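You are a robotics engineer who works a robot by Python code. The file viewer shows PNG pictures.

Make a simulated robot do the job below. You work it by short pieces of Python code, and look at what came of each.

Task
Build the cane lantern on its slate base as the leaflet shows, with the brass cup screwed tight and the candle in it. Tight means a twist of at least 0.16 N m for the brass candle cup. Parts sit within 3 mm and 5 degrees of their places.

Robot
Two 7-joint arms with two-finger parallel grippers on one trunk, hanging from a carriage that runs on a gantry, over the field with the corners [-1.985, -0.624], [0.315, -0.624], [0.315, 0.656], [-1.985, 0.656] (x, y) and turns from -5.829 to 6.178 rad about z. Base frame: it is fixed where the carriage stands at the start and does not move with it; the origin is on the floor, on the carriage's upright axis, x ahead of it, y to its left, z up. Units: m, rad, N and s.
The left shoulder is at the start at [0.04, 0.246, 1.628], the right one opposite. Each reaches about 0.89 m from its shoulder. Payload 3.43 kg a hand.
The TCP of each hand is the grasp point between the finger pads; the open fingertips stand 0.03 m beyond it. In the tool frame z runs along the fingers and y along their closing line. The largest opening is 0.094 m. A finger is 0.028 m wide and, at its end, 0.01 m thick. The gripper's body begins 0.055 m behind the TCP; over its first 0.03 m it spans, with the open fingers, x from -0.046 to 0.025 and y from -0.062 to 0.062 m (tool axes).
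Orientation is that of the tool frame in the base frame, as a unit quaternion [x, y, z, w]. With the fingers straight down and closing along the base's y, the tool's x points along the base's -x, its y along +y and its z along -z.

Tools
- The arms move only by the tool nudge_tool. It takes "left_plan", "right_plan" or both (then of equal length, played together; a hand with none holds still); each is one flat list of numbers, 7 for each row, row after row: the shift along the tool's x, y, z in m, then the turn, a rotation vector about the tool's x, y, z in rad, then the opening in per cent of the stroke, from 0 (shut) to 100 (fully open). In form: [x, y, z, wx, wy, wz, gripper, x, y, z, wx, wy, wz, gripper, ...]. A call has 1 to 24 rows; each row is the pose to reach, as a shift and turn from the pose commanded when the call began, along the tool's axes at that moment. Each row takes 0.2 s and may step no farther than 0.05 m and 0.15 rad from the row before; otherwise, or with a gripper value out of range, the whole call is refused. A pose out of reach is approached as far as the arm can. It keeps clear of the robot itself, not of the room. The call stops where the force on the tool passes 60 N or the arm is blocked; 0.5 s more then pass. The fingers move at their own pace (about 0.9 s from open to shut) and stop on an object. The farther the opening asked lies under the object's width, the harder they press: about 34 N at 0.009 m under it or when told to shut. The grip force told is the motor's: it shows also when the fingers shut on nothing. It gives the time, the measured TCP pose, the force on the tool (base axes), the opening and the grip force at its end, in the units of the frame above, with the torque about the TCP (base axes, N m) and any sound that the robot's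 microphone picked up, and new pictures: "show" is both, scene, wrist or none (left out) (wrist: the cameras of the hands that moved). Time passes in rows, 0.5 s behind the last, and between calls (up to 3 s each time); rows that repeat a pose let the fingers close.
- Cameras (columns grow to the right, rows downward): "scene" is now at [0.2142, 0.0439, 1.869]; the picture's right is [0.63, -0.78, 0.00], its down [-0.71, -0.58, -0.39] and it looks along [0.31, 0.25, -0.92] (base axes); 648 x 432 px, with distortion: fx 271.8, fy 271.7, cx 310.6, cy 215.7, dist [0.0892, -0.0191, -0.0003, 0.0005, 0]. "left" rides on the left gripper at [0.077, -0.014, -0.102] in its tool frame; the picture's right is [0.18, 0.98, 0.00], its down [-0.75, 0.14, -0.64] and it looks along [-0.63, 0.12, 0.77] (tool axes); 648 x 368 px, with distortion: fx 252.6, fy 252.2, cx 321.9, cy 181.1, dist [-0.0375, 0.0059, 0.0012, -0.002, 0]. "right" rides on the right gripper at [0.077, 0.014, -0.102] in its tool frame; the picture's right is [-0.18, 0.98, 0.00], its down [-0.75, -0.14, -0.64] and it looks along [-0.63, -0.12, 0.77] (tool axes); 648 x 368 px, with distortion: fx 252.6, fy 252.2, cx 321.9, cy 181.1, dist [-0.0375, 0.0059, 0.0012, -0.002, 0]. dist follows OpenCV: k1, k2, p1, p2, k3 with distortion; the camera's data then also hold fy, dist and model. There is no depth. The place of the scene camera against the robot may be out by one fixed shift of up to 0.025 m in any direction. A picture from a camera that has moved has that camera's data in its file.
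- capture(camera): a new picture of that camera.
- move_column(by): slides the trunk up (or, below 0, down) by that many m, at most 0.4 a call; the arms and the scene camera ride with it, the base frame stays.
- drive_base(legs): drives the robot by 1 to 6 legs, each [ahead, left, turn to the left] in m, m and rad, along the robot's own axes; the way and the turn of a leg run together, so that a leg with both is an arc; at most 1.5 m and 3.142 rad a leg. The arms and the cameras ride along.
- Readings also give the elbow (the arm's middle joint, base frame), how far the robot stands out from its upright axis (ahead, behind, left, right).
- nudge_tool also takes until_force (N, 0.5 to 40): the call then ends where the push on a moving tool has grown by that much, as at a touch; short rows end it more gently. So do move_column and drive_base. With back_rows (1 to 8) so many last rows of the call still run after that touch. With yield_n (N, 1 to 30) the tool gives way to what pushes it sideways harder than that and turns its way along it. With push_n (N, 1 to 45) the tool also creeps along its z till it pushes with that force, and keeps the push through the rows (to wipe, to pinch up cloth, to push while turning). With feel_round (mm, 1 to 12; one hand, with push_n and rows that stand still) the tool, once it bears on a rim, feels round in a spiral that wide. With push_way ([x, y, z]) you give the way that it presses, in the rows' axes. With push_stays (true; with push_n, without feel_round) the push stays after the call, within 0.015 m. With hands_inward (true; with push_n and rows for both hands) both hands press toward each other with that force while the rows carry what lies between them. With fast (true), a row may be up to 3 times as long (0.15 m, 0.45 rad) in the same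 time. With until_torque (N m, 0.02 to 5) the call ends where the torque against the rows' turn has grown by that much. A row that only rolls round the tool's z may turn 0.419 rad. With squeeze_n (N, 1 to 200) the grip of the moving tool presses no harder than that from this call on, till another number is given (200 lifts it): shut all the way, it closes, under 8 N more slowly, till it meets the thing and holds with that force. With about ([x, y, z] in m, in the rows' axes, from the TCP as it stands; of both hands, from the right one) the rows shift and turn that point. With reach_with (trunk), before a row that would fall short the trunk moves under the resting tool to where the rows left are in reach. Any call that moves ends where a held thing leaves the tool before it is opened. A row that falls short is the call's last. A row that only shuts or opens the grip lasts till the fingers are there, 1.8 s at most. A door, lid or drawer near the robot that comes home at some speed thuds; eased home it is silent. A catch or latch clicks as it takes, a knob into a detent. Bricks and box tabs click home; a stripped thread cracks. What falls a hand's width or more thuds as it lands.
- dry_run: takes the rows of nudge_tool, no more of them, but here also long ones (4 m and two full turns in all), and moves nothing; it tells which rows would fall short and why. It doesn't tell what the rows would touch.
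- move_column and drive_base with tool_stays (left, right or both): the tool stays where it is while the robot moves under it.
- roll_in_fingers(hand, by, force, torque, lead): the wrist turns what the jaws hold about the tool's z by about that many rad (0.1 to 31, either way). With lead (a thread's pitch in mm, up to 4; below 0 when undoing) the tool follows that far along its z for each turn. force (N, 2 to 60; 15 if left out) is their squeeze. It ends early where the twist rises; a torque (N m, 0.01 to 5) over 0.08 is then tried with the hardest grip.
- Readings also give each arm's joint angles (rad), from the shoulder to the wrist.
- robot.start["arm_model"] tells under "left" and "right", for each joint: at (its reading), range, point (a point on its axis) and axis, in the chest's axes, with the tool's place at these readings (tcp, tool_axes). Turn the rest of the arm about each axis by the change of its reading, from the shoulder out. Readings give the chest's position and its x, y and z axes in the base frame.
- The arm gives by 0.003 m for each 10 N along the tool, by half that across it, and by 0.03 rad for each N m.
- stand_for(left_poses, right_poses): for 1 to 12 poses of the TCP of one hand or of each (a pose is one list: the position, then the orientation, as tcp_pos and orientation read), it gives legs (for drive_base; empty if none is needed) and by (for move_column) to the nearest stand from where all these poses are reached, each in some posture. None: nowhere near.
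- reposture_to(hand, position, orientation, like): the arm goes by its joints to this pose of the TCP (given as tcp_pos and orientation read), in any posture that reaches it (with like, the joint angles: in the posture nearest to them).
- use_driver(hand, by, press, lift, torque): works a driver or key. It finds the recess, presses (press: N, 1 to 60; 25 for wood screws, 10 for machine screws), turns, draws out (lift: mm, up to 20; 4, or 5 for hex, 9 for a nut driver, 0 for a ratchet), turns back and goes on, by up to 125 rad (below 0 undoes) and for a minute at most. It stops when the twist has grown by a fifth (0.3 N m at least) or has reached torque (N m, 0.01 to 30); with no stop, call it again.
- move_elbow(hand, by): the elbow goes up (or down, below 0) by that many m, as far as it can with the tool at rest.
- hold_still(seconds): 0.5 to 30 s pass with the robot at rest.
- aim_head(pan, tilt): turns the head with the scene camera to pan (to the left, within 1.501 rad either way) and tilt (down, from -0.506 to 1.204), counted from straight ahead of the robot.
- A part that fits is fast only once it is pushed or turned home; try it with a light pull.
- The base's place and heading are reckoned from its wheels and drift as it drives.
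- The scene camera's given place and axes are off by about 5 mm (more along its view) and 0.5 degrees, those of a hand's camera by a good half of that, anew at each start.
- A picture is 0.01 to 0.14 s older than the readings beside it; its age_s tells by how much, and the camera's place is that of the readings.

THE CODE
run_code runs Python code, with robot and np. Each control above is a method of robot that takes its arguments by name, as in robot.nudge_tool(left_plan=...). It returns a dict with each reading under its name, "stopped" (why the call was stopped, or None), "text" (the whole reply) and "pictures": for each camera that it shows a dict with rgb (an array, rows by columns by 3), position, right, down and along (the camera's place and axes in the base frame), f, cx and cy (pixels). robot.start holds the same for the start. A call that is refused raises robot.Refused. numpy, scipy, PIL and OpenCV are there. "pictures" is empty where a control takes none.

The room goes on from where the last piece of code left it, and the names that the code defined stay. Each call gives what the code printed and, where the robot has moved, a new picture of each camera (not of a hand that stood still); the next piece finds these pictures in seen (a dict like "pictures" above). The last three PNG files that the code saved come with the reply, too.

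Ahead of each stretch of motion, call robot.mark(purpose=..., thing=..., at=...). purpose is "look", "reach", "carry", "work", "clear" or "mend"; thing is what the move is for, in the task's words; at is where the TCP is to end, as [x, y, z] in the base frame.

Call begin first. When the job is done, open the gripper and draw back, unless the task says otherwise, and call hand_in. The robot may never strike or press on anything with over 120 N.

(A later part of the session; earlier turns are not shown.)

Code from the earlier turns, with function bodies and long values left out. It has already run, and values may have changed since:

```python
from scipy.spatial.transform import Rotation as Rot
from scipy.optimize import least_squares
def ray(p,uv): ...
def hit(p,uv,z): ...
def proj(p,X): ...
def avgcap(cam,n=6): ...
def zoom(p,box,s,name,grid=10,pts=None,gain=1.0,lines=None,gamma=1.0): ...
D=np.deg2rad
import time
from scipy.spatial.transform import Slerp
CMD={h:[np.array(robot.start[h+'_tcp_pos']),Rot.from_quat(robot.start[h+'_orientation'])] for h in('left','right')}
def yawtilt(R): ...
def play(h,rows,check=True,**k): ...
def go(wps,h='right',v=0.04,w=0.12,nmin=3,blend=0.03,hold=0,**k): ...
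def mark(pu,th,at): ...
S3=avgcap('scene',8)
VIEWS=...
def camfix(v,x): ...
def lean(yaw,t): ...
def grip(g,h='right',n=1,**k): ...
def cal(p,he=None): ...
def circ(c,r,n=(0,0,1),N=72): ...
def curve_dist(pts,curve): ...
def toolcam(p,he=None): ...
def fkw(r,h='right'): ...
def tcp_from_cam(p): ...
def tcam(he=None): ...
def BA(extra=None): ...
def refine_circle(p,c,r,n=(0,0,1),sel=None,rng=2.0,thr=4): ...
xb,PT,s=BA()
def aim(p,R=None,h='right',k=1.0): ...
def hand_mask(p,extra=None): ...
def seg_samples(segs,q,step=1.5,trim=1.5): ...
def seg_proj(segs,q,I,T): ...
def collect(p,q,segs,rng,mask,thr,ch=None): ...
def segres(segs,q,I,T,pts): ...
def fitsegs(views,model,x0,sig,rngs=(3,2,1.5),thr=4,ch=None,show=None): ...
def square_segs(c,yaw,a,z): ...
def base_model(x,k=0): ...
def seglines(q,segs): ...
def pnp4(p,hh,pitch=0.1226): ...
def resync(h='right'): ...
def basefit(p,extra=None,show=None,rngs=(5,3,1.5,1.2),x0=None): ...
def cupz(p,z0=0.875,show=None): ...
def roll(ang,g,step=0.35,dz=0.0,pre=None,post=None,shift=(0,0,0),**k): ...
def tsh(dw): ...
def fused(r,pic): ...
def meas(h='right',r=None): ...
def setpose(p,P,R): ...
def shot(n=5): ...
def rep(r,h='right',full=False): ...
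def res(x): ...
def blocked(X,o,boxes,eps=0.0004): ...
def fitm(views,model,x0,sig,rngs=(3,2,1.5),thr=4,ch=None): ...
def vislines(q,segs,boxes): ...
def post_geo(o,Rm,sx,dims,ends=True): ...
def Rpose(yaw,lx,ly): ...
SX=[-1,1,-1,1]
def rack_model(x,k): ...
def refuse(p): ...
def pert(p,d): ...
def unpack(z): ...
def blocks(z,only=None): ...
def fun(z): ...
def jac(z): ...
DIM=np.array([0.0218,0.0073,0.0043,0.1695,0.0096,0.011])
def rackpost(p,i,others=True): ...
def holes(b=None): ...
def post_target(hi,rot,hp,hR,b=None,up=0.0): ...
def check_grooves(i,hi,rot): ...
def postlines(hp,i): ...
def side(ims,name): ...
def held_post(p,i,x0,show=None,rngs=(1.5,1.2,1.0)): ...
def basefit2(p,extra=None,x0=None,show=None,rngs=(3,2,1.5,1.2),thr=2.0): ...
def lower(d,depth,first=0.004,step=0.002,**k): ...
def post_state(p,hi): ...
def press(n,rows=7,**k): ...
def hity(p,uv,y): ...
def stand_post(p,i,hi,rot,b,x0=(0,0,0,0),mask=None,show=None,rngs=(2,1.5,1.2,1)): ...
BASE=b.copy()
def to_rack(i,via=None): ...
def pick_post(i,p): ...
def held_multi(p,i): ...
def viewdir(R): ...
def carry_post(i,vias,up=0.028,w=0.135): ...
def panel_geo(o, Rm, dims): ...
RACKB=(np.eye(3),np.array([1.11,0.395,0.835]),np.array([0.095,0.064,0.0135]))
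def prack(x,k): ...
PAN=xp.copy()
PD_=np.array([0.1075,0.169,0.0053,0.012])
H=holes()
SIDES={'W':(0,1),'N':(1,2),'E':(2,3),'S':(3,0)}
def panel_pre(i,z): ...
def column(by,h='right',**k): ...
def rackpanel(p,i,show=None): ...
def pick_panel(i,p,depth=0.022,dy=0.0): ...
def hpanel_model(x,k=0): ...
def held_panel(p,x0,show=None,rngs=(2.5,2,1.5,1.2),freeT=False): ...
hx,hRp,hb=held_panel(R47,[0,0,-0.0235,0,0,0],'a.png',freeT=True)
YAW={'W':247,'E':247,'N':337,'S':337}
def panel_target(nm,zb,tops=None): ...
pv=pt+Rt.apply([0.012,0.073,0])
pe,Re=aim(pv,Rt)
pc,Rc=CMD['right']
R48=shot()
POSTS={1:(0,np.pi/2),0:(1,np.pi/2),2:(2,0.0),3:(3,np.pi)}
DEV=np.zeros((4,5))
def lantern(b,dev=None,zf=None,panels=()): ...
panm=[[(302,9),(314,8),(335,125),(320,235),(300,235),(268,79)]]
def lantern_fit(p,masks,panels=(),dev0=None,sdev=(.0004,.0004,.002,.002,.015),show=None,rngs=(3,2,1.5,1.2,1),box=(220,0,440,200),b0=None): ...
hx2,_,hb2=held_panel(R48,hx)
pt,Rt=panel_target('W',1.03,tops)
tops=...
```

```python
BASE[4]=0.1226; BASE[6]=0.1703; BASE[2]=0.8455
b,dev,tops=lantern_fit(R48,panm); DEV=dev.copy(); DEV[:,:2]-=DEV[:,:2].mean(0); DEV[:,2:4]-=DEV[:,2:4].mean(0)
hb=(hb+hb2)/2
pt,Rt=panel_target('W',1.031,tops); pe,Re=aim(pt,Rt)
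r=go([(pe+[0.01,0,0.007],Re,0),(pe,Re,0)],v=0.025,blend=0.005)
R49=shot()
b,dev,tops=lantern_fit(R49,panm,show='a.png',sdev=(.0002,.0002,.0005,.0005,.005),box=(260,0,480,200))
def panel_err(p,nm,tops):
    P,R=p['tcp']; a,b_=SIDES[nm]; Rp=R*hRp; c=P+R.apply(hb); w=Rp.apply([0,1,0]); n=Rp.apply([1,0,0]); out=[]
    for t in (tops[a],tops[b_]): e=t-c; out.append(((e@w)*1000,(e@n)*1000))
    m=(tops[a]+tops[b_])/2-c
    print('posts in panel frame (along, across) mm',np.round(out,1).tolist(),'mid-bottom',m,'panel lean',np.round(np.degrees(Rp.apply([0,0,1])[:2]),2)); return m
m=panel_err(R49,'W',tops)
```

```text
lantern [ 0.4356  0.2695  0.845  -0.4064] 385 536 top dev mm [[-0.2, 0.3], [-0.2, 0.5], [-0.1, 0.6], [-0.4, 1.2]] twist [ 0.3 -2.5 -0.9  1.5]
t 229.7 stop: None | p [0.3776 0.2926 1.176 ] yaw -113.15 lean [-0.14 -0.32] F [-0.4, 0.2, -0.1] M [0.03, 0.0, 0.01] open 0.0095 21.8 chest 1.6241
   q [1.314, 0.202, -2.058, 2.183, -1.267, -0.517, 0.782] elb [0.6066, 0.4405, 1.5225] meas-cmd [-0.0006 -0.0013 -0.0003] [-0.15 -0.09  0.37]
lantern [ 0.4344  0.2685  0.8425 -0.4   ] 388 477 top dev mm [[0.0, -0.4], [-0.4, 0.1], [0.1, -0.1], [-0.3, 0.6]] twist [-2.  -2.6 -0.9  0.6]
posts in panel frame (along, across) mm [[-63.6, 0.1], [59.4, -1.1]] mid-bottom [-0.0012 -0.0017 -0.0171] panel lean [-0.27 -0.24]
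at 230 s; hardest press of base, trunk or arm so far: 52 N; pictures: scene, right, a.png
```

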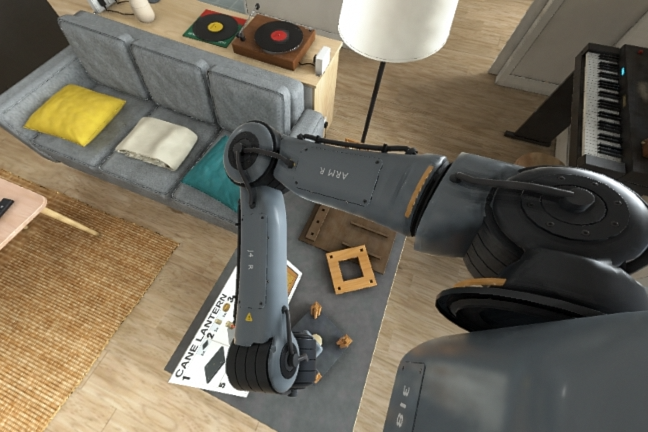

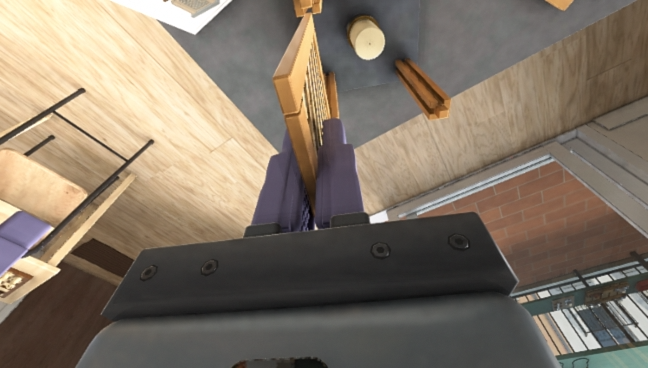

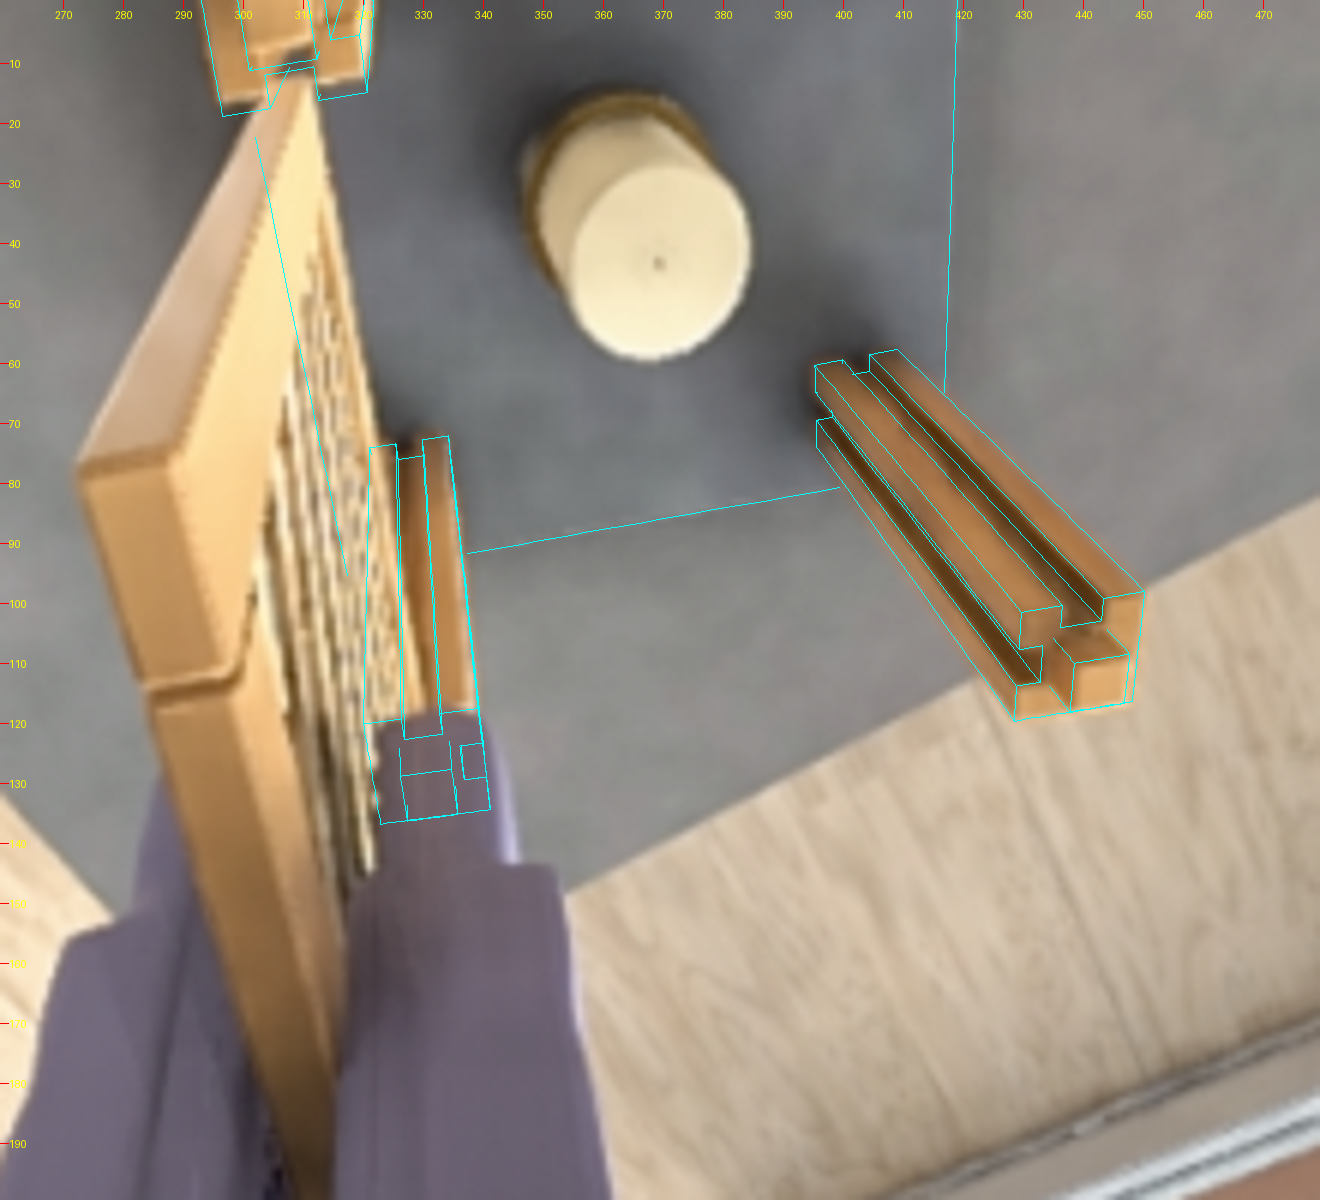

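```python
def lantern_fit(p,masks,panels=(),dev0=None,sdev=(.0002,.0002,.0005,.0005,.005),show=None,box=(260,0,480,200),b0=None,sz=0.0002):
    dev0=DEV if dev0 is None else dev0; b0=BASE if b0 is None else b0
    def model(x,k=0):
        b=b0.copy(); b[:4]=x[:4]; S,B=lantern(b,x[4:].reshape(4,5),panels=panels)
        return S+[s_ for s_ in S if min(s_[0][2],s_[1][2])>1.0]*3,B
    q=cal(p); vw=[(p,q,hand_mask(p,masks))]; best=None
    for dx,dy in ((0,0),(.0015,0),(-.0015,0),(0,.0015),(0,-.0015)):
        x0=np.r_[b0[:4]+[dx,dy,0,0],dev0.ravel()]
        def m4(z,k=0): return model(np.r_[z,dev0.ravel()])
        z,inf=fitm(vw,m4,x0[:4],[.003,.003,sz,.002],rngs=(2,1.5,1.2),thr=6); sc=(np.abs(inf['rr'])<.5).sum()
        if best is None or sc>best[0]: best=(sc,np.r_[z,dev0.ravel()])
    x,inf=fitm(vw,model,best[1],np.r_[.003,.003,sz/2,.001,np.tile(sdev,4)],rngs=(1.2,1.0),thr=6)
    b=b0.copy(); b[:4]=x[:4]; dev=x[4:].reshape(4,5)
    tops=holes(b)+np.c_[dev[:,:2]+dev[:,2:4]*DIM[3],np.full(4,DIM[3]+0.0015)]
    print('lantern',b[:4],(np.abs(inf['rr'])<.4).sum(),inf['n'],'top dev mm',np.round((tops-holes(b))[:,:2]*1000,1).tolist(),'twist',np.round(np.degrees(dev[:,4]),1))
    if show: zoom(p,box,6,show,lines=vislines(q,*lantern(b,dev,panels=panels)),gamma=.8)
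    return b,dev,tops
panm=[[(304,13),(310,12),(333,125),(320,235),(300,235),(270,79)]]
BASE[2]=0.8452
t0=time.time(); b,dev,tops=lantern_fit(R49,panm,show='a.png'); print(time.time()-t0)
m=panel_err(R49,'W',tops)
side([zoom(R49,(285,0,335,40),18,'t.png',gamma=.8,lines=vislines(cal(R49),*lantern(b,dev))+vislines(tcam(),*hpanel_model(hx))),zoom(R49,(285,0,335,40),18,'t.png',gamma=.8)],'b.png')
```

```text
lantern [ 0.4346  0.2695  0.8441 -0.4061] 519 711 top dev mm [[0.7, -0.4], [-0.2, 0.5], [0.1, -0.1], [-0.2, 1.1]] twist [-0.6 -2.  -0.9  1.2]
10.395017147064209
posts in panel frame (along, across) mm [[-61.8, 0.1], [61.3, -0.9]] mid-bottom [-0.0004 -0.     -0.0155] panel lean [-0.27 -0.24]
at 230 s; hardest press of base, trunk or arm so far: 52 N; pictures: a.png, b.png
```

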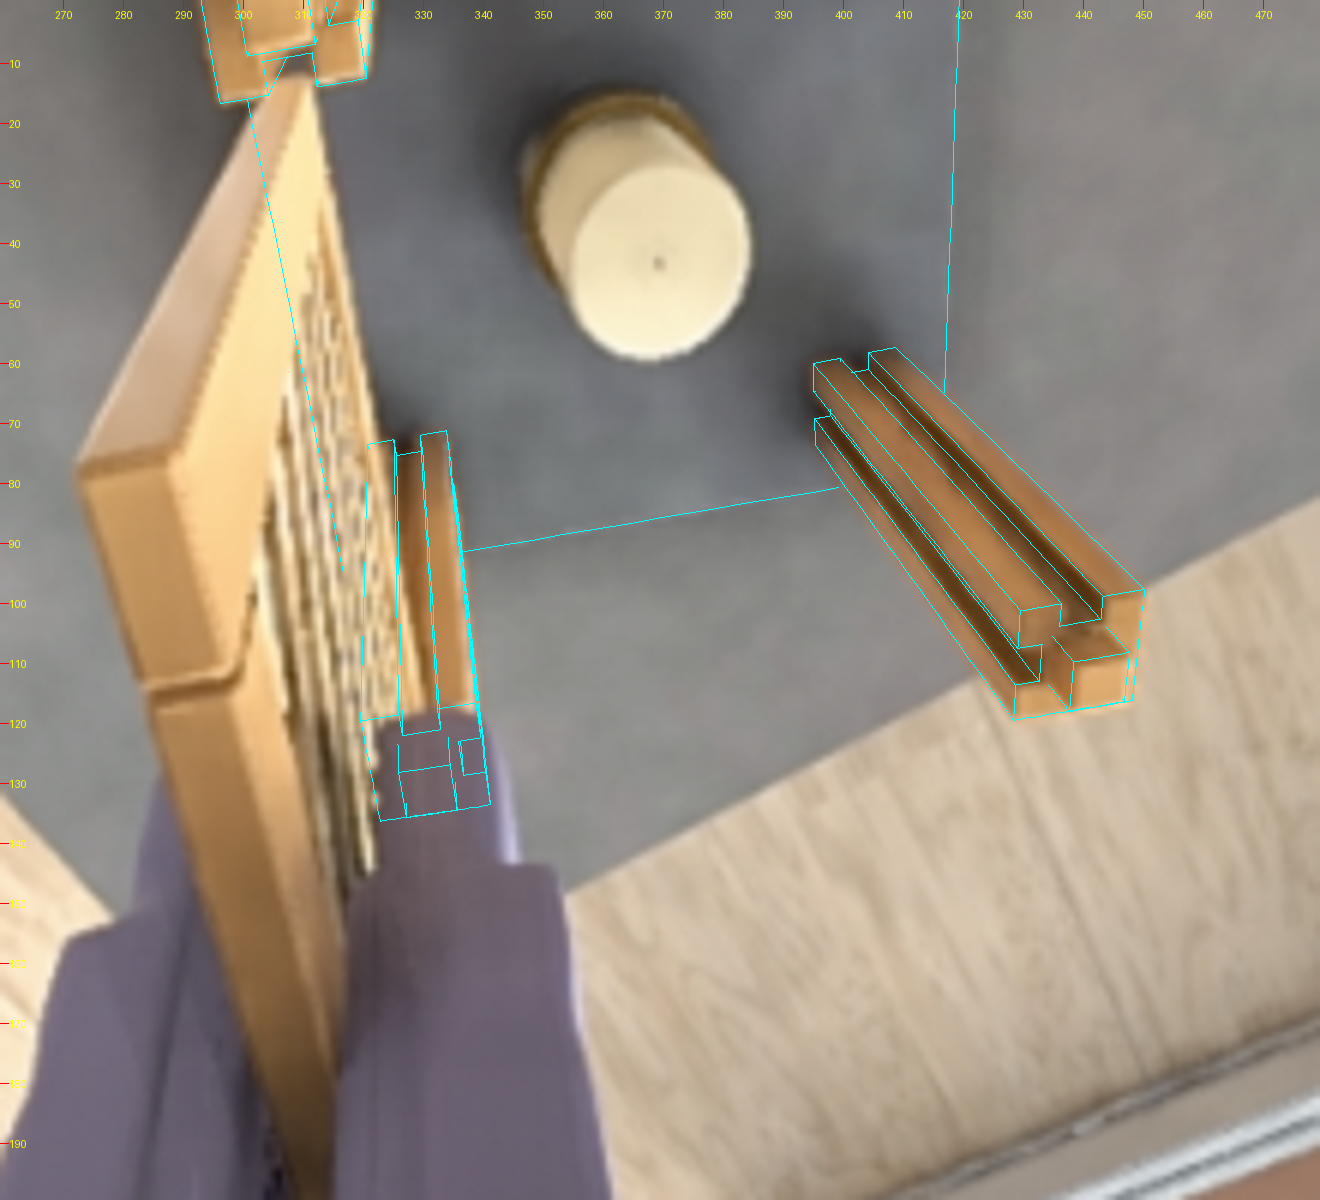

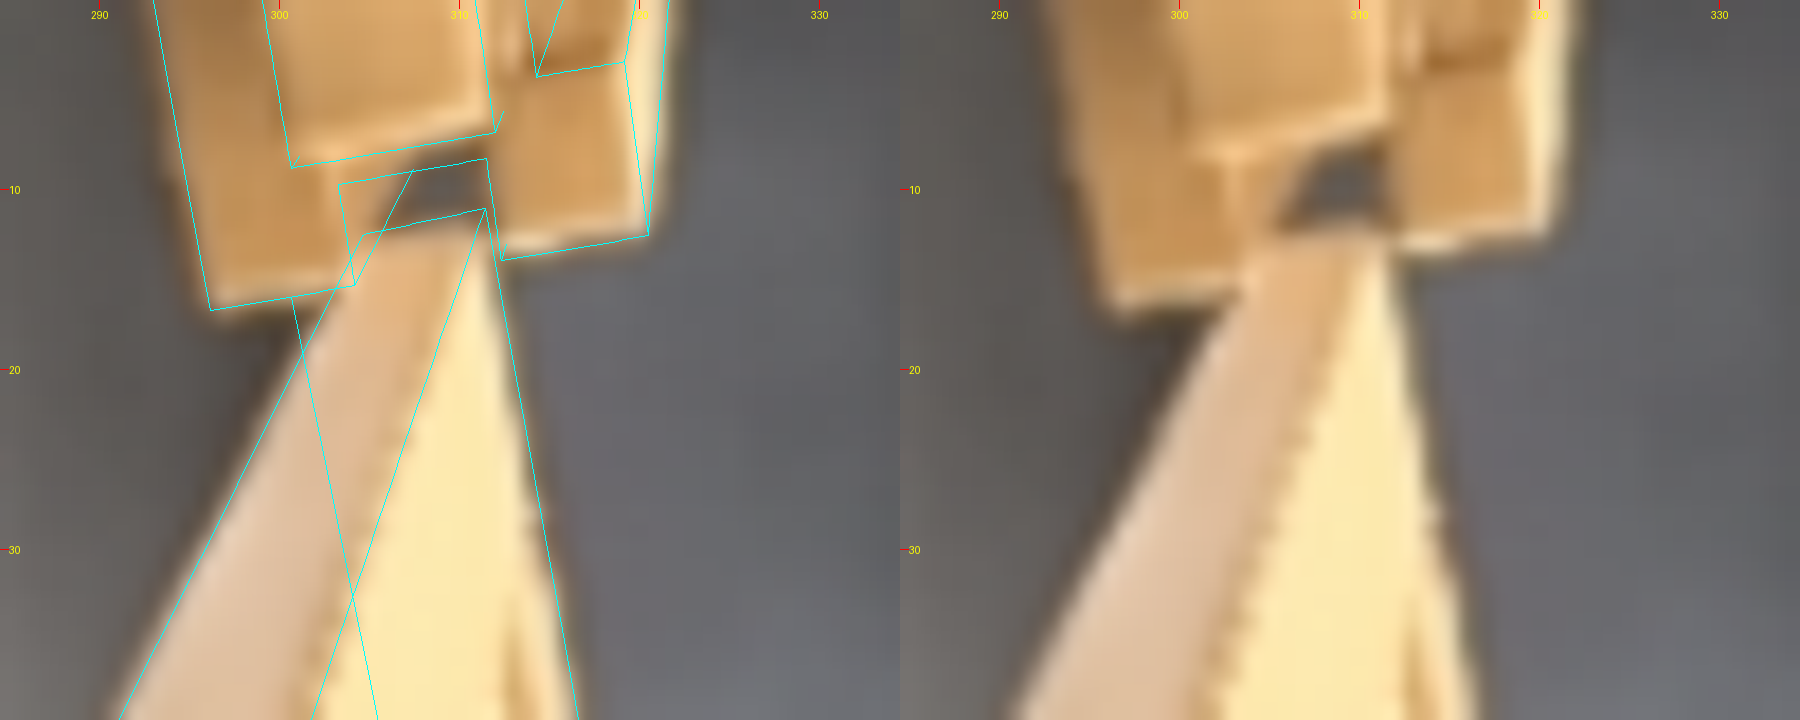

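```python
def slide(nm,p,d,dyaw=0.0,force=4,total=None):
    pc,Rc=CMD['right']; Rn=Rot.from_euler('z',dyaw)*Rc; d=np.array([d[0],d[1],0.]); P,R=p['tcp']
    total=total or (P+R.apply(hb))[2]-0.8462+0.004
    zs=[0.001,0.003,0.006,0.009,0.012,0.015,0.018,0.022]+list(np.linspace(0.022,total-0.012,12)[1:])+[total-0.008,total-0.005,total-0.002,total]
    return play('right',[(pc+d+[0,0,-z],Rn,0) for z in zs],until_force=force)
P,R=R49['tcp']; n_=(R*hRp).apply([1,0,0]); w_=(R*hRp).apply([0,1,0])
r=slide('W',R49,-0.0006*n_-0.0002*w_,dyaw=D(0.2))
R50=shot(); P,R=R50['tcp']; print('panel bottom z',(P+R.apply(hb))[2])
zoom(R50,(220,0,420,240),5,'a.png',gamma=.8)
```

```text
t 238.6 stop: stopped in row 22 (right hand): the force on the tool changed by as much as was asked; the commanded pose now lies on the row's line, as far along as the tool got | p [0.3775 0.2931 0.9934] yaw -113.17 lean [-0.19 -0.42] F [-0.1, 0.1, 0.4] M [0.06, 0.01, -0.02] open 0.0095 22.2 chest 1.6245
   q [0.974, 0.192, -2.22, 1.644, -0.831, -0.642, 0.223] elb [0.6058, 0.3889, 1.4202] meas-cmd [-0.0001 -0.0008  0.0055] [-0.05 -0.13  0.15]
panel bottom z 0.8479110395164029
at 239 s; hardest press of base, trunk or arm so far: 52 N; pictures: scene, right, a.png
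```

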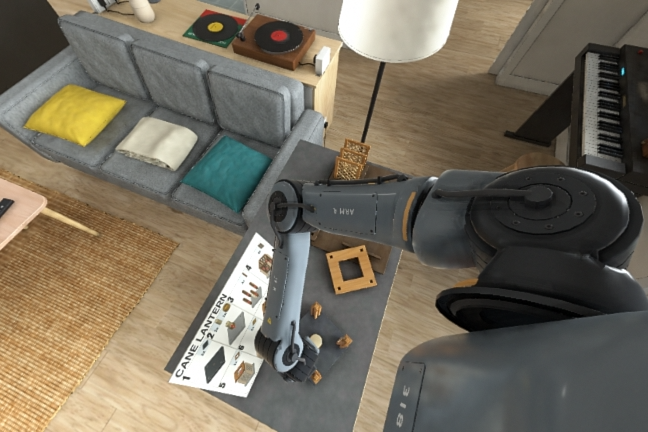

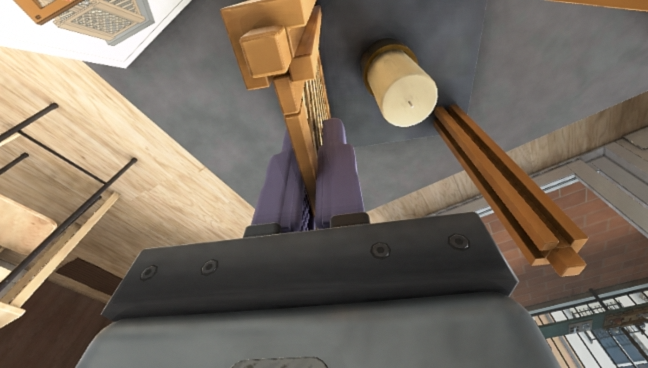

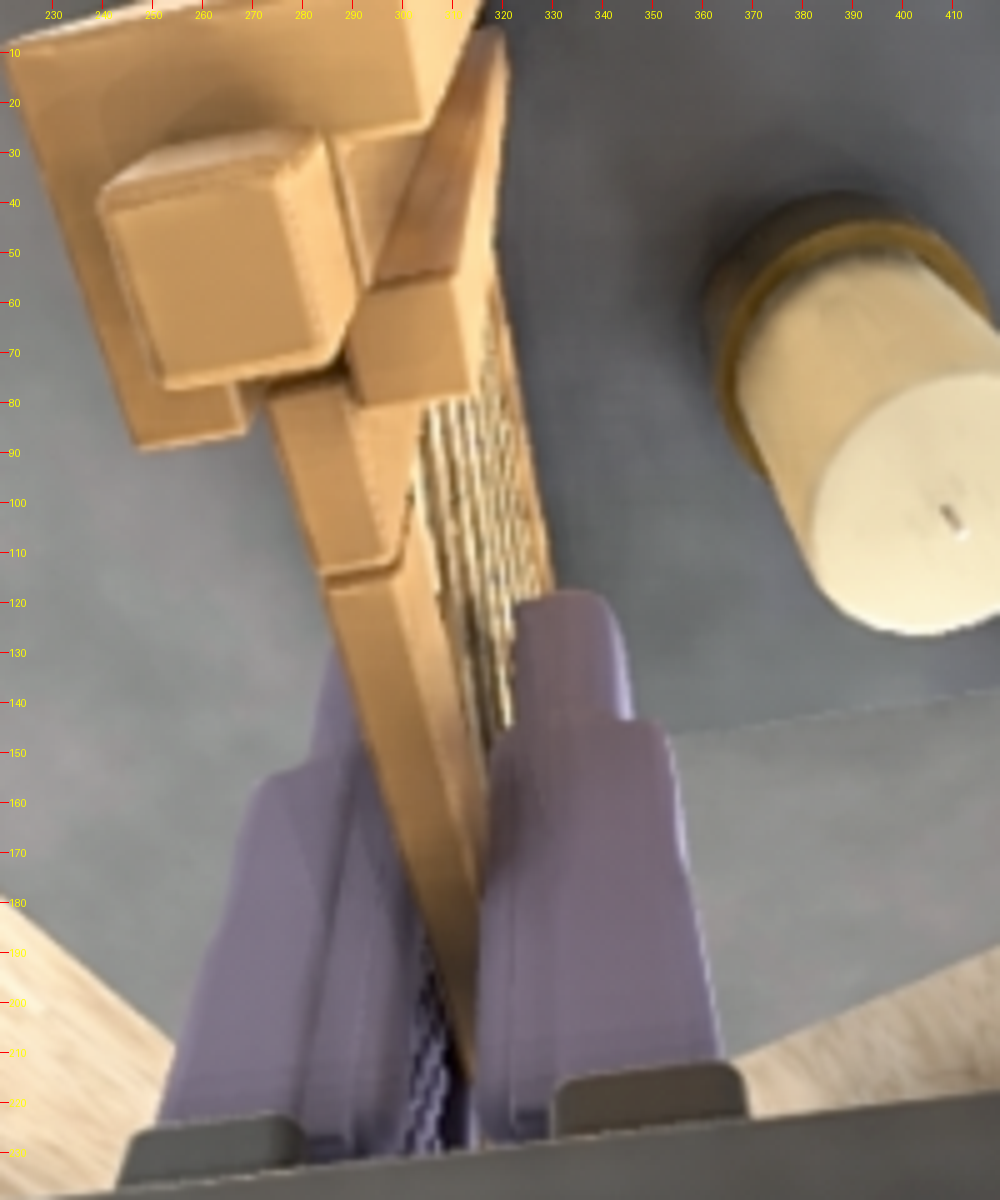

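```python
# lamp pole: intersect the two vertical planes through it
def vplane(p,uv1,uv2):
    n=np.cross(ray(p,uv1),ray(p,uv2)); return n[:2],n[:2]@p['position'][:2]
n1,c1=vplane(camfix('S0',xb),(396,108),(435,2)); n2,c2=vplane(camfix('S3',xb),(364,140),(382.5,64)); pole=np.linalg.solve([n1,n2],[c1,c2]); print('pole',pole)
q=camfix('S3',xb); 
for z in(1.3,1.35,1.4,1.45,1.5): print(z,[np.round(hit(q,uv,z)[:2],2) for uv in((339,30),(392,63),(448,35))])
def to_panel(i,col,dy=0.0):
    pc,Rc=CMD['right']; pp,Rp=panel_pre(i,1.057+col); pp[1]+=dy; pe,Re=aim(pp,Rp)
    mark('reach','panel %d'%(i+1),panel_pre(i,0.976)[0]+[0,dy,0])
    r=go([(pc+[0,0,0.095],Rc,30),(pe,Re,32)],v=0.04,blend=0.02)
    return column(-col)
mark('clear','panel 1',meas()[0]+[0,0,0.09])
r=grip(28)
r=to_panel(1,0.13)
R51=shot(); S9=avgcap('scene',6)
```

```text
pole [1.4079 0.417 ]
1.3 [array([1.34, 0.57]), array([1.25, 0.36]), array([1.45, 0.23])]
1.35 [array([1.26, 0.54]), array([1.17, 0.35]), array([1.35, 0.23])]
1.4 [array([1.17, 0.52]), array([1.1 , 0.34]), array([1.26, 0.24])]
1.45 [array([1.09, 0.49]), array([1.02, 0.33]), array([1.17, 0.24])]
1.5 [array([1.01, 0.47]), array([0.95, 0.33]), array([1.07, 0.24])]
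t 239.3 stop: None | p [0.3766 0.2929 0.9943] yaw -113.14 lean [-0.23 -0.42] F [0.28, 0.49, 0.68] M [0.0, 0.03, -0.01] open 0.0267 0.0 chest 1.6245
   q [0.972, 0.188, -2.22, 1.642, -0.834, -0.644, 0.225] elb [0.6046, 0.3838, 1.4176] meas-cmd [-0.0008 -0.0001  0.0009] [ 0.   -0.04  0.03]
t 244.5 stop: None | p [1.0858 0.3978 1.1844] yaw -90.24 lean [0.34 0.  ] F [0.8, -0.3, -0.5] M [-0.01, 0.0, 0.0] open 0.0296 0.0 chest 1.6237
   q [1.346, 1.283, -2.117, 0.784, -0.937, 0.466, -1.909] elb [0.8824, 0.2287, 1.5824] meas-cmd [ 0.0007  0.0011 -0.0017] [0.02 0.3  0.11]
t 246.7 stop: None | p [1.0845 0.3978 1.0538] yaw -90.21 lean [ 0.31 -0.02] F [0.8, 0.0, -0.8] M [0.04, 0.02, 0.01] open 0.0296 0.0 chest 1.4943
   q [1.354, 1.281, -2.14, 0.791, -0.925, 0.469, -1.897] elb [0.8822, 0.2293, 1.4554] meas-cmd [-0.0005  0.0011 -0.0023] [0.04 0.27 0.14]
at 247 s; hardest press of base, trunk or arm so far: 52 N; pictures: scene, right, left
```

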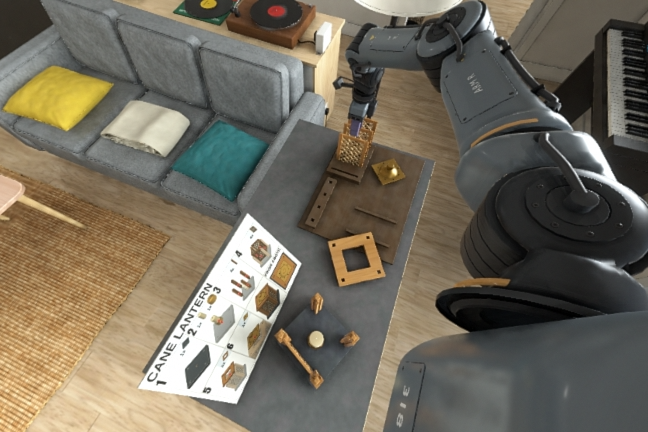

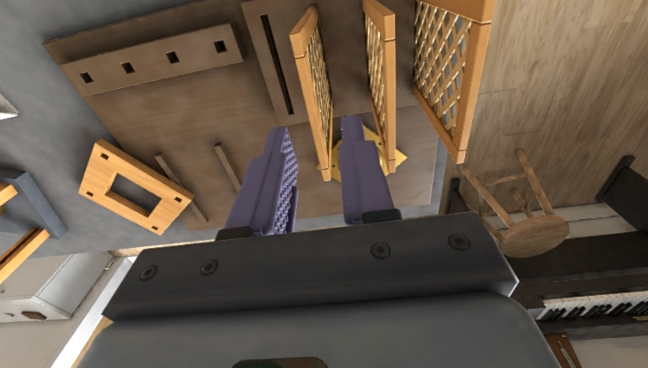

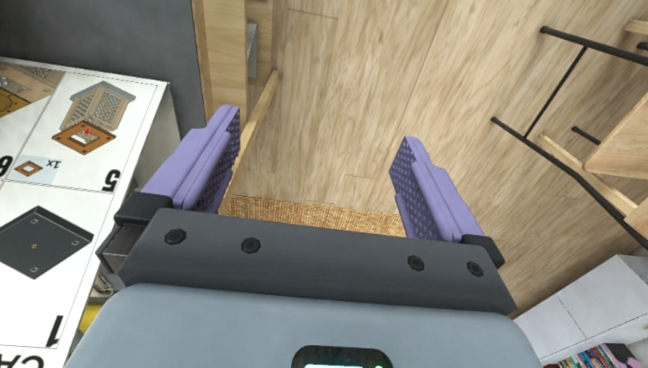

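```python
def rackpanel(p,i,show=None):
    def model(x,k):
        S=[];B=[RACKB]
        for j in range(i,min(4,i+2)):
            s_,b_=panel_geo(np.array([PAN[j]+(x[0] if j==i else x[3]),PAN[4+j]+x[1],PAN[12]+x[2]]),Rpose(PAN[13]+x[4],-0.03,0),PD_); S+=s_+[s_[8],s_[10]]*4;B+=b_
        return S,B
    best=None
    for dx in(-.001,.001,.003):
        x,inf=fitm([(p,cal(p),hand_mask(p))],model,[dx,0.001,0,dx,0],[.002,.002,.0006,.002,.004],rngs=(3,2,1.5,1.2),thr=6); sc=(np.abs(inf['rr'])<.5).sum()
        if best is None or sc>best[0]: best=(sc,x,inf)
    sc,x,inf=best; print('panel',i+1,x,sc,inf['n'])
    if show: zoom(p,(260,0,440,200),6,show,lines=vislines(cal(p),*model(x,0)),gamma=.8)
    return np.array([PAN[i]+x[0],PAN[4+i]+x[1],PAN[12]+x[2]]),PAN[13]+x[4],-0.03
r=pick_panel(1,R51)
cS=(H[3]+H[0])/2; mark('carry','panel 2',[cS[0],cS[1],0.993])
z_pick=meas()[0][2]
r=column(0.13)
R52=shot(); hx,hRp,hb=held_panel(R52,[0.0005,0,z_pick-0.9985,0,0,0],'a.png')
side([zoom(S3,(325,0,475,80),6,'t.png'),zoom(S9,(325,0,475,80),6,'t.png')],'c.png')
```

```text
panel 2 [ 0.0019  0.0015 -0.0003  0.0022  0.0004] 278 316
t 250.3 stop: None | p [1.0849 0.3988 0.9758] yaw -90.24 lean [-0.24  0.42] F [-0.14, 0.12, 0.01] M [-0.03, -0.02, 0.01] open 0.0097 20.2 chest 1.4943
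   q [1.026, 1.072, -2.128, 0.508, -0.67, 0.654, -1.74] elb [0.8497, 0.2657, 1.3854] meas-cmd [-0.0016  0.0017 -0.0021] [-0.38  0.03  0.2 ]
t 252.5 stop: None | p [1.0846 0.3988 1.1047] yaw -90.25 lean [-0.25  0.44] F [0.0, 0.2, 0.5] M [-0.01, 0.0, 0.01] open 0.0097 20.2 chest 1.6231
   q [1.031, 1.077, -2.131, 0.517, -0.668, 0.649, -1.738] elb [0.8482, 0.2624, 1.5126] meas-cmd [-0.0019  0.0017 -0.0032] [-0.41  0.02  0.19]
held panel top [ 0.0001  0.0003 -0.0227] [-0.0823 -0.1525 -0.4302] T 0.005741276759015957 bottom [0.0014 0.0008 0.1463] 135 167
at 252 s; hardest press of base, trunk or arm so far: 52 N; pictures: scene, right, left, b.png, a.png, c.png
```

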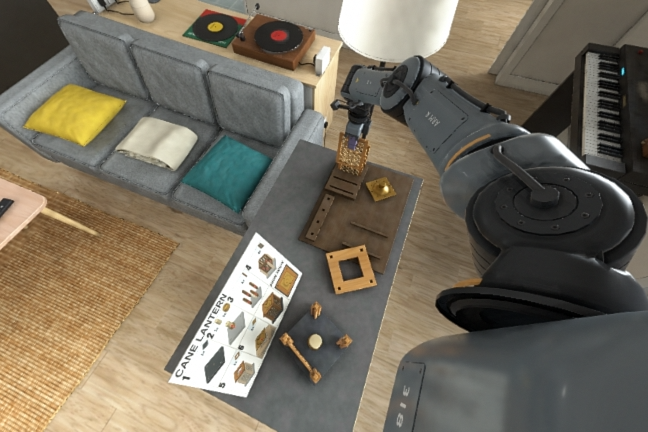

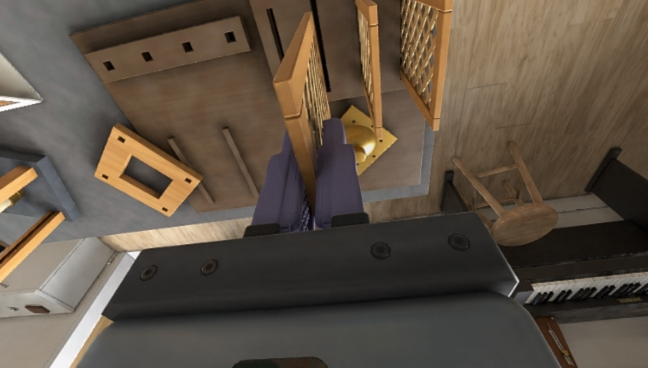

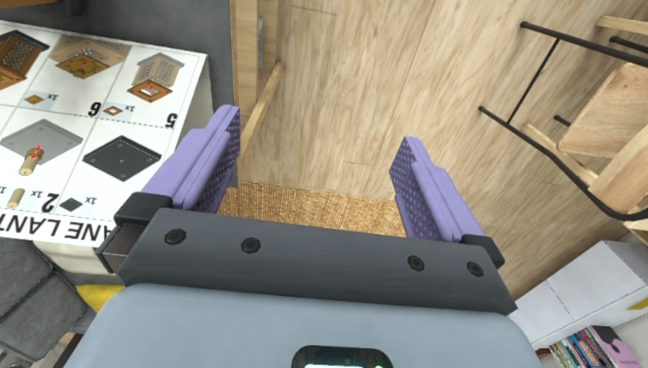

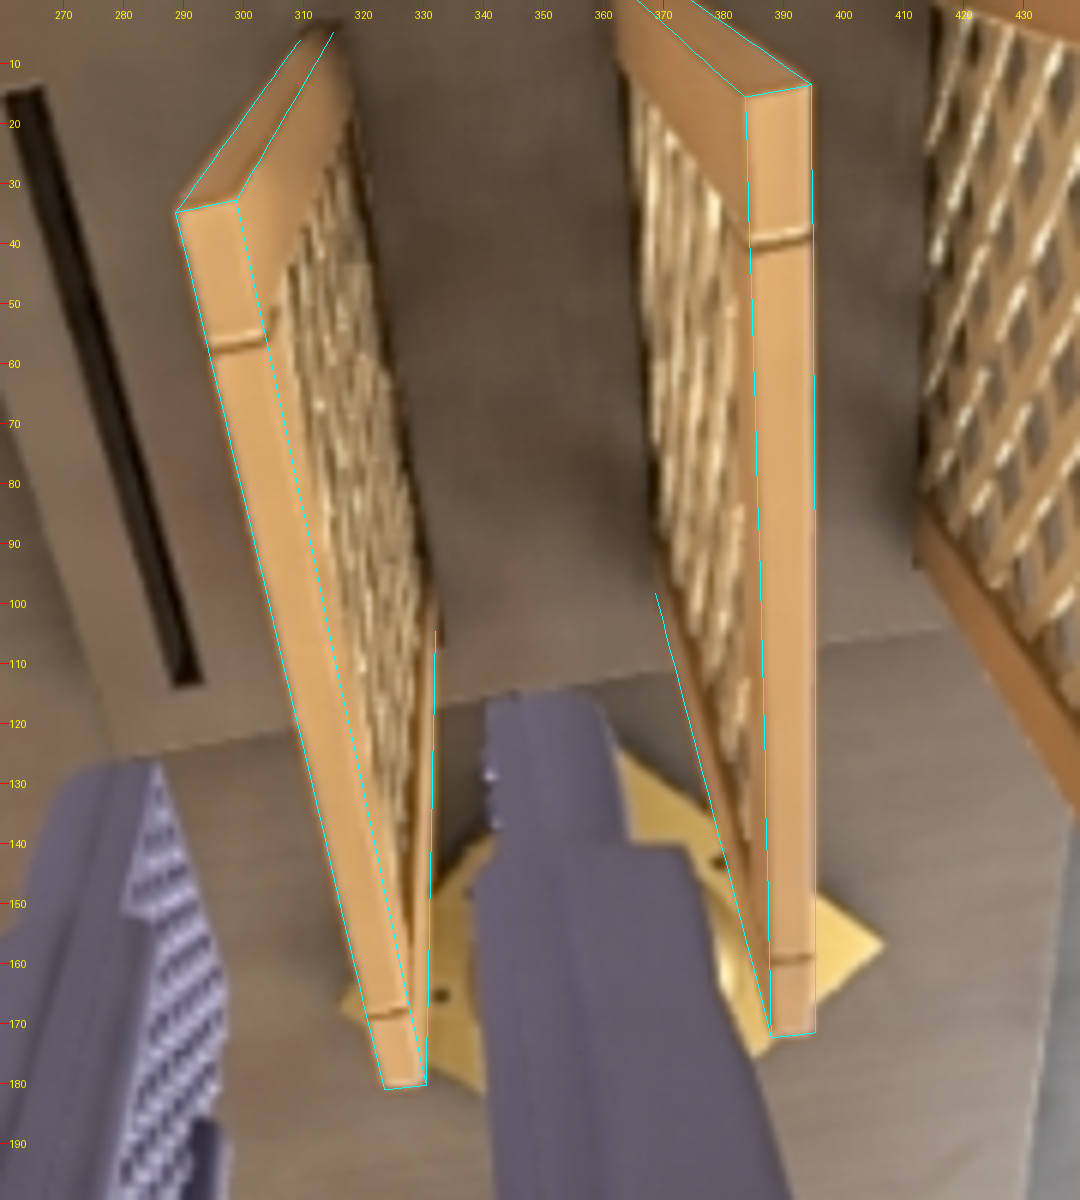

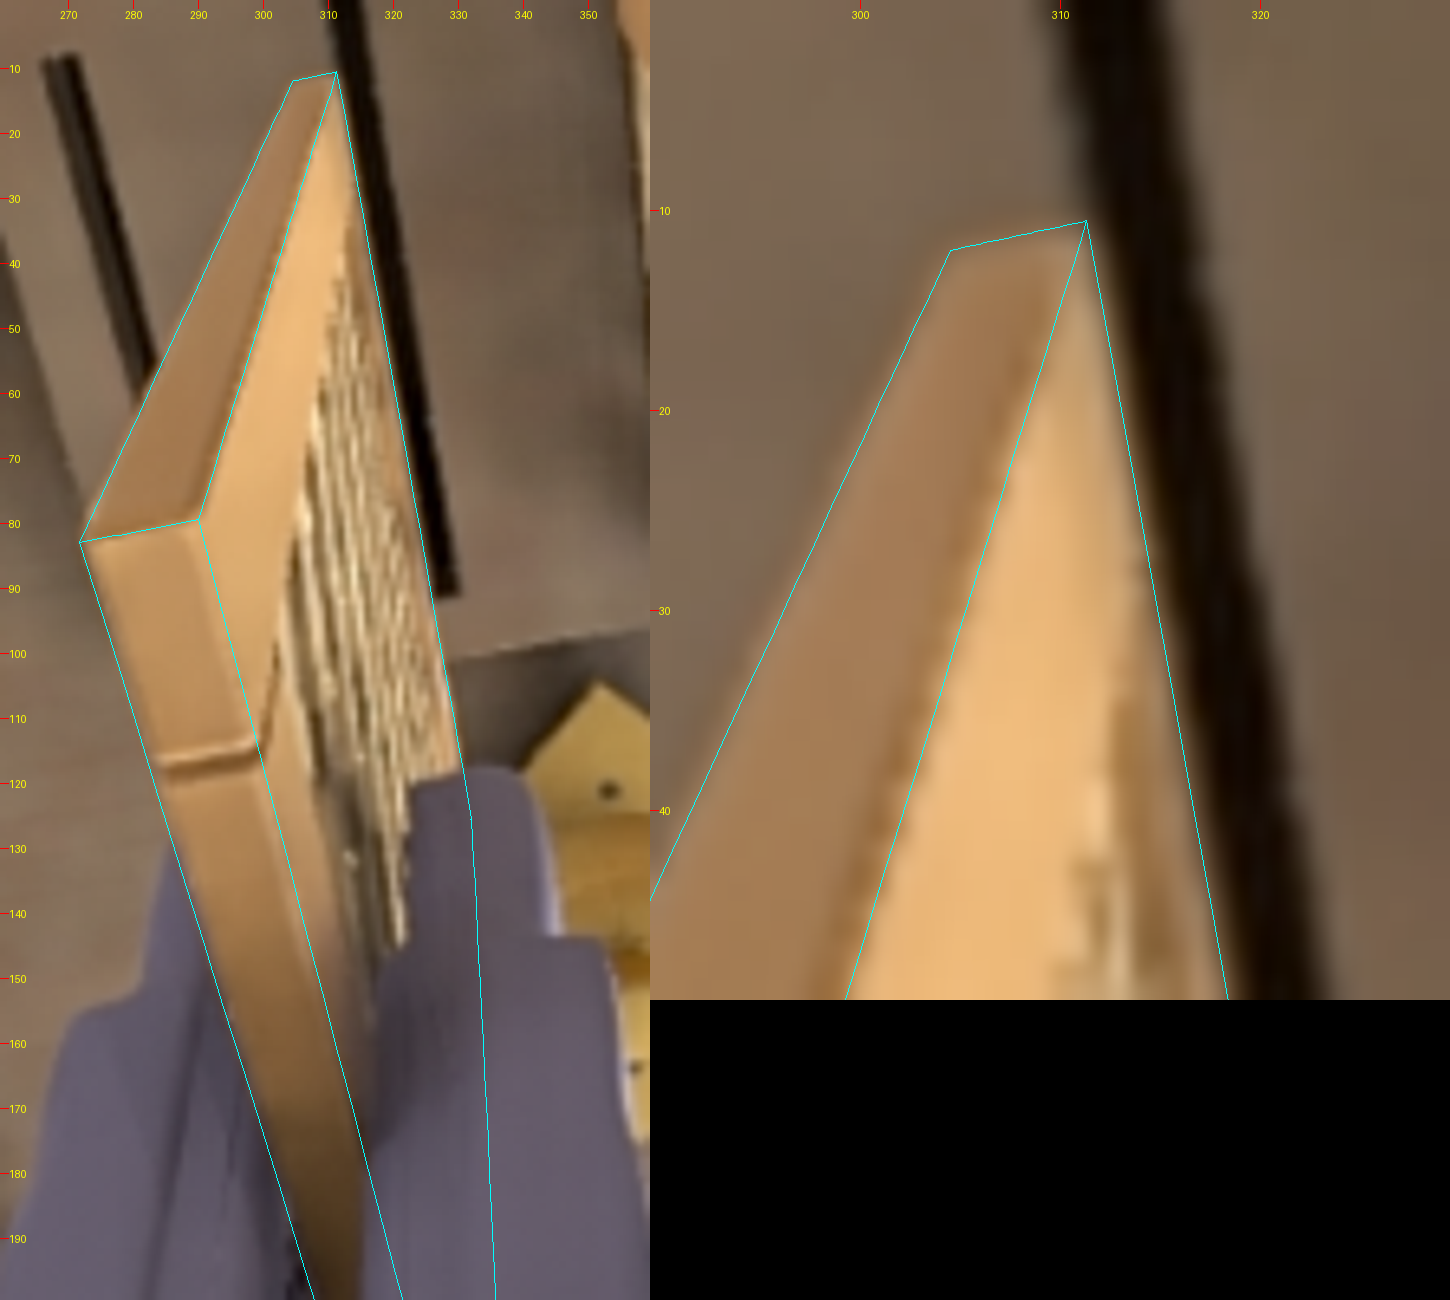

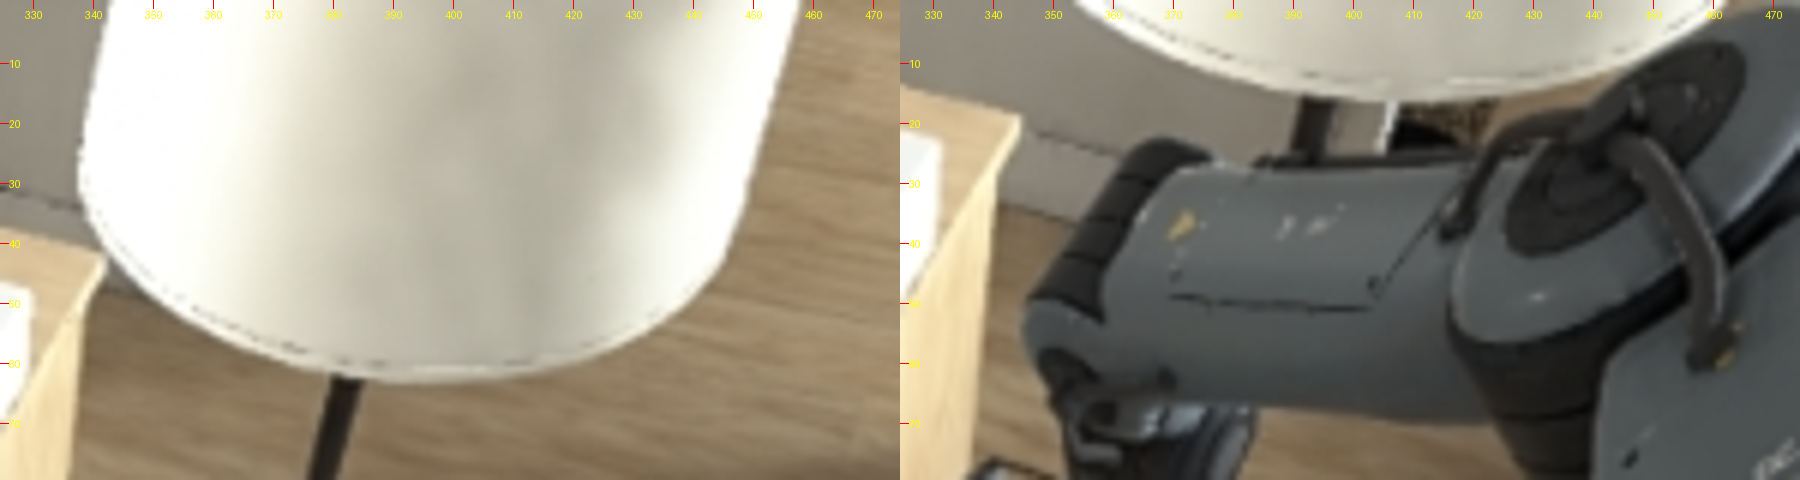

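```python
VIEWS['S9']=(S9,'S',1)
rimA=[(337.5,29),(341,39),(350,48.5),(365,57),(380,61.7),(397,63.2),(415,61.3),(430,56),(441,48),(446,41)]; rimB=[(353.5,0),(365,6.7),(380,12.5),(395,15.3),(412,16.3),(428,15),(443,11),(455,5),(462,0)]
qa,qb=camfix('S3',xb),camfix('S9',xb)
s=least_squares(lambda x:np.r_[curve_dist(np.array(rimA,float),proj(qa,circ(x[:3],x[3]))),curve_dist(np.array(rimB,float),proj(qb,circ(x[:3],x[3])))],[1.41,.417,1.29,.175]); print('shade',s.x,np.round(s.fun,1)); SHADE=s.x
def carry_panel(nm,via):
    pt,Rt=panel_target(nm,1.032); pe,Re=aim(pt,Rt); pc,Rc=CMD['right']; sl=Slerp([0,1],Rot.concatenate([Rc,Re]))
    return go([(np.r_[via,pe[2]+0.012],sl(0.7),0),(pe+[0.03,0,0.012],Re,0),(pe,Re,0)],v=0.042,blend=0.02)
r=carry_panel('S',[0.72,0.28])
R53=shot(); b,dev,tops=lantern_fit(R53,panm,panels=('W',),show='a.png'); m=panel_err(R53,'S',tops)
def cornerzoom(p,b,dev,name='b.png',panels=()):
    side([zoom(p,(285,0,335,40),18,'t.png',gamma=.8,lines=vislines(cal(p),*lantern(b,dev,panels=panels))+vislines(tcam(),*hpanel_model(hx))),zoom(p,(285,0,335,40),18,'t.png',gamma=.8)],name)
cornerzoom(R53,b,dev)
```

```text
shade [1.47   0.4186 1.2758 0.1926] [-0.2  0.1 -0.2 -0.3  0.1  0.1  0.2  0.2  0.1  0.1  0.5  0.   0.1 -0.1 -0.1  0.  -0.1 -0.4 -0.1]
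t 257.2 stop: None | p [0.4103 0.2122 1.1817] yaw -23.40 lean [0.14 0.42] F [-0.1, -0.3, -0.4] M [0.0, 0.01, 0.01] open 0.0097 20.7 chest 1.6264
   q [1.258, 0.133, -2.178, 2.368, -1.325, -0.67, -0.504] elb [0.5837, 0.4362, 1.5029] meas-cmd [-0.0015 -0.0004  0.0003] [-0.28  0.11 -0.09]
lantern [ 0.4351  0.2721  0.846  -0.4042] 644 825 top dev mm [[-0.0, -0.4], [0.1, -0.2], [0.1, -0.0], [-0.3, 0.5]] twist [ 0.2 -2.5 -1.1  0.4]
posts in panel frame (along, across) mm [[-61.5, 4.6], [60.5, 3.2]] mid-bottom [ 0.0018  0.0033 -0.0185] panel lean [0.47 0.11]
at 257 s; hardest press of base, trunk or arm so far: 52 N; pictures: scene, right, a.png, b.png
```

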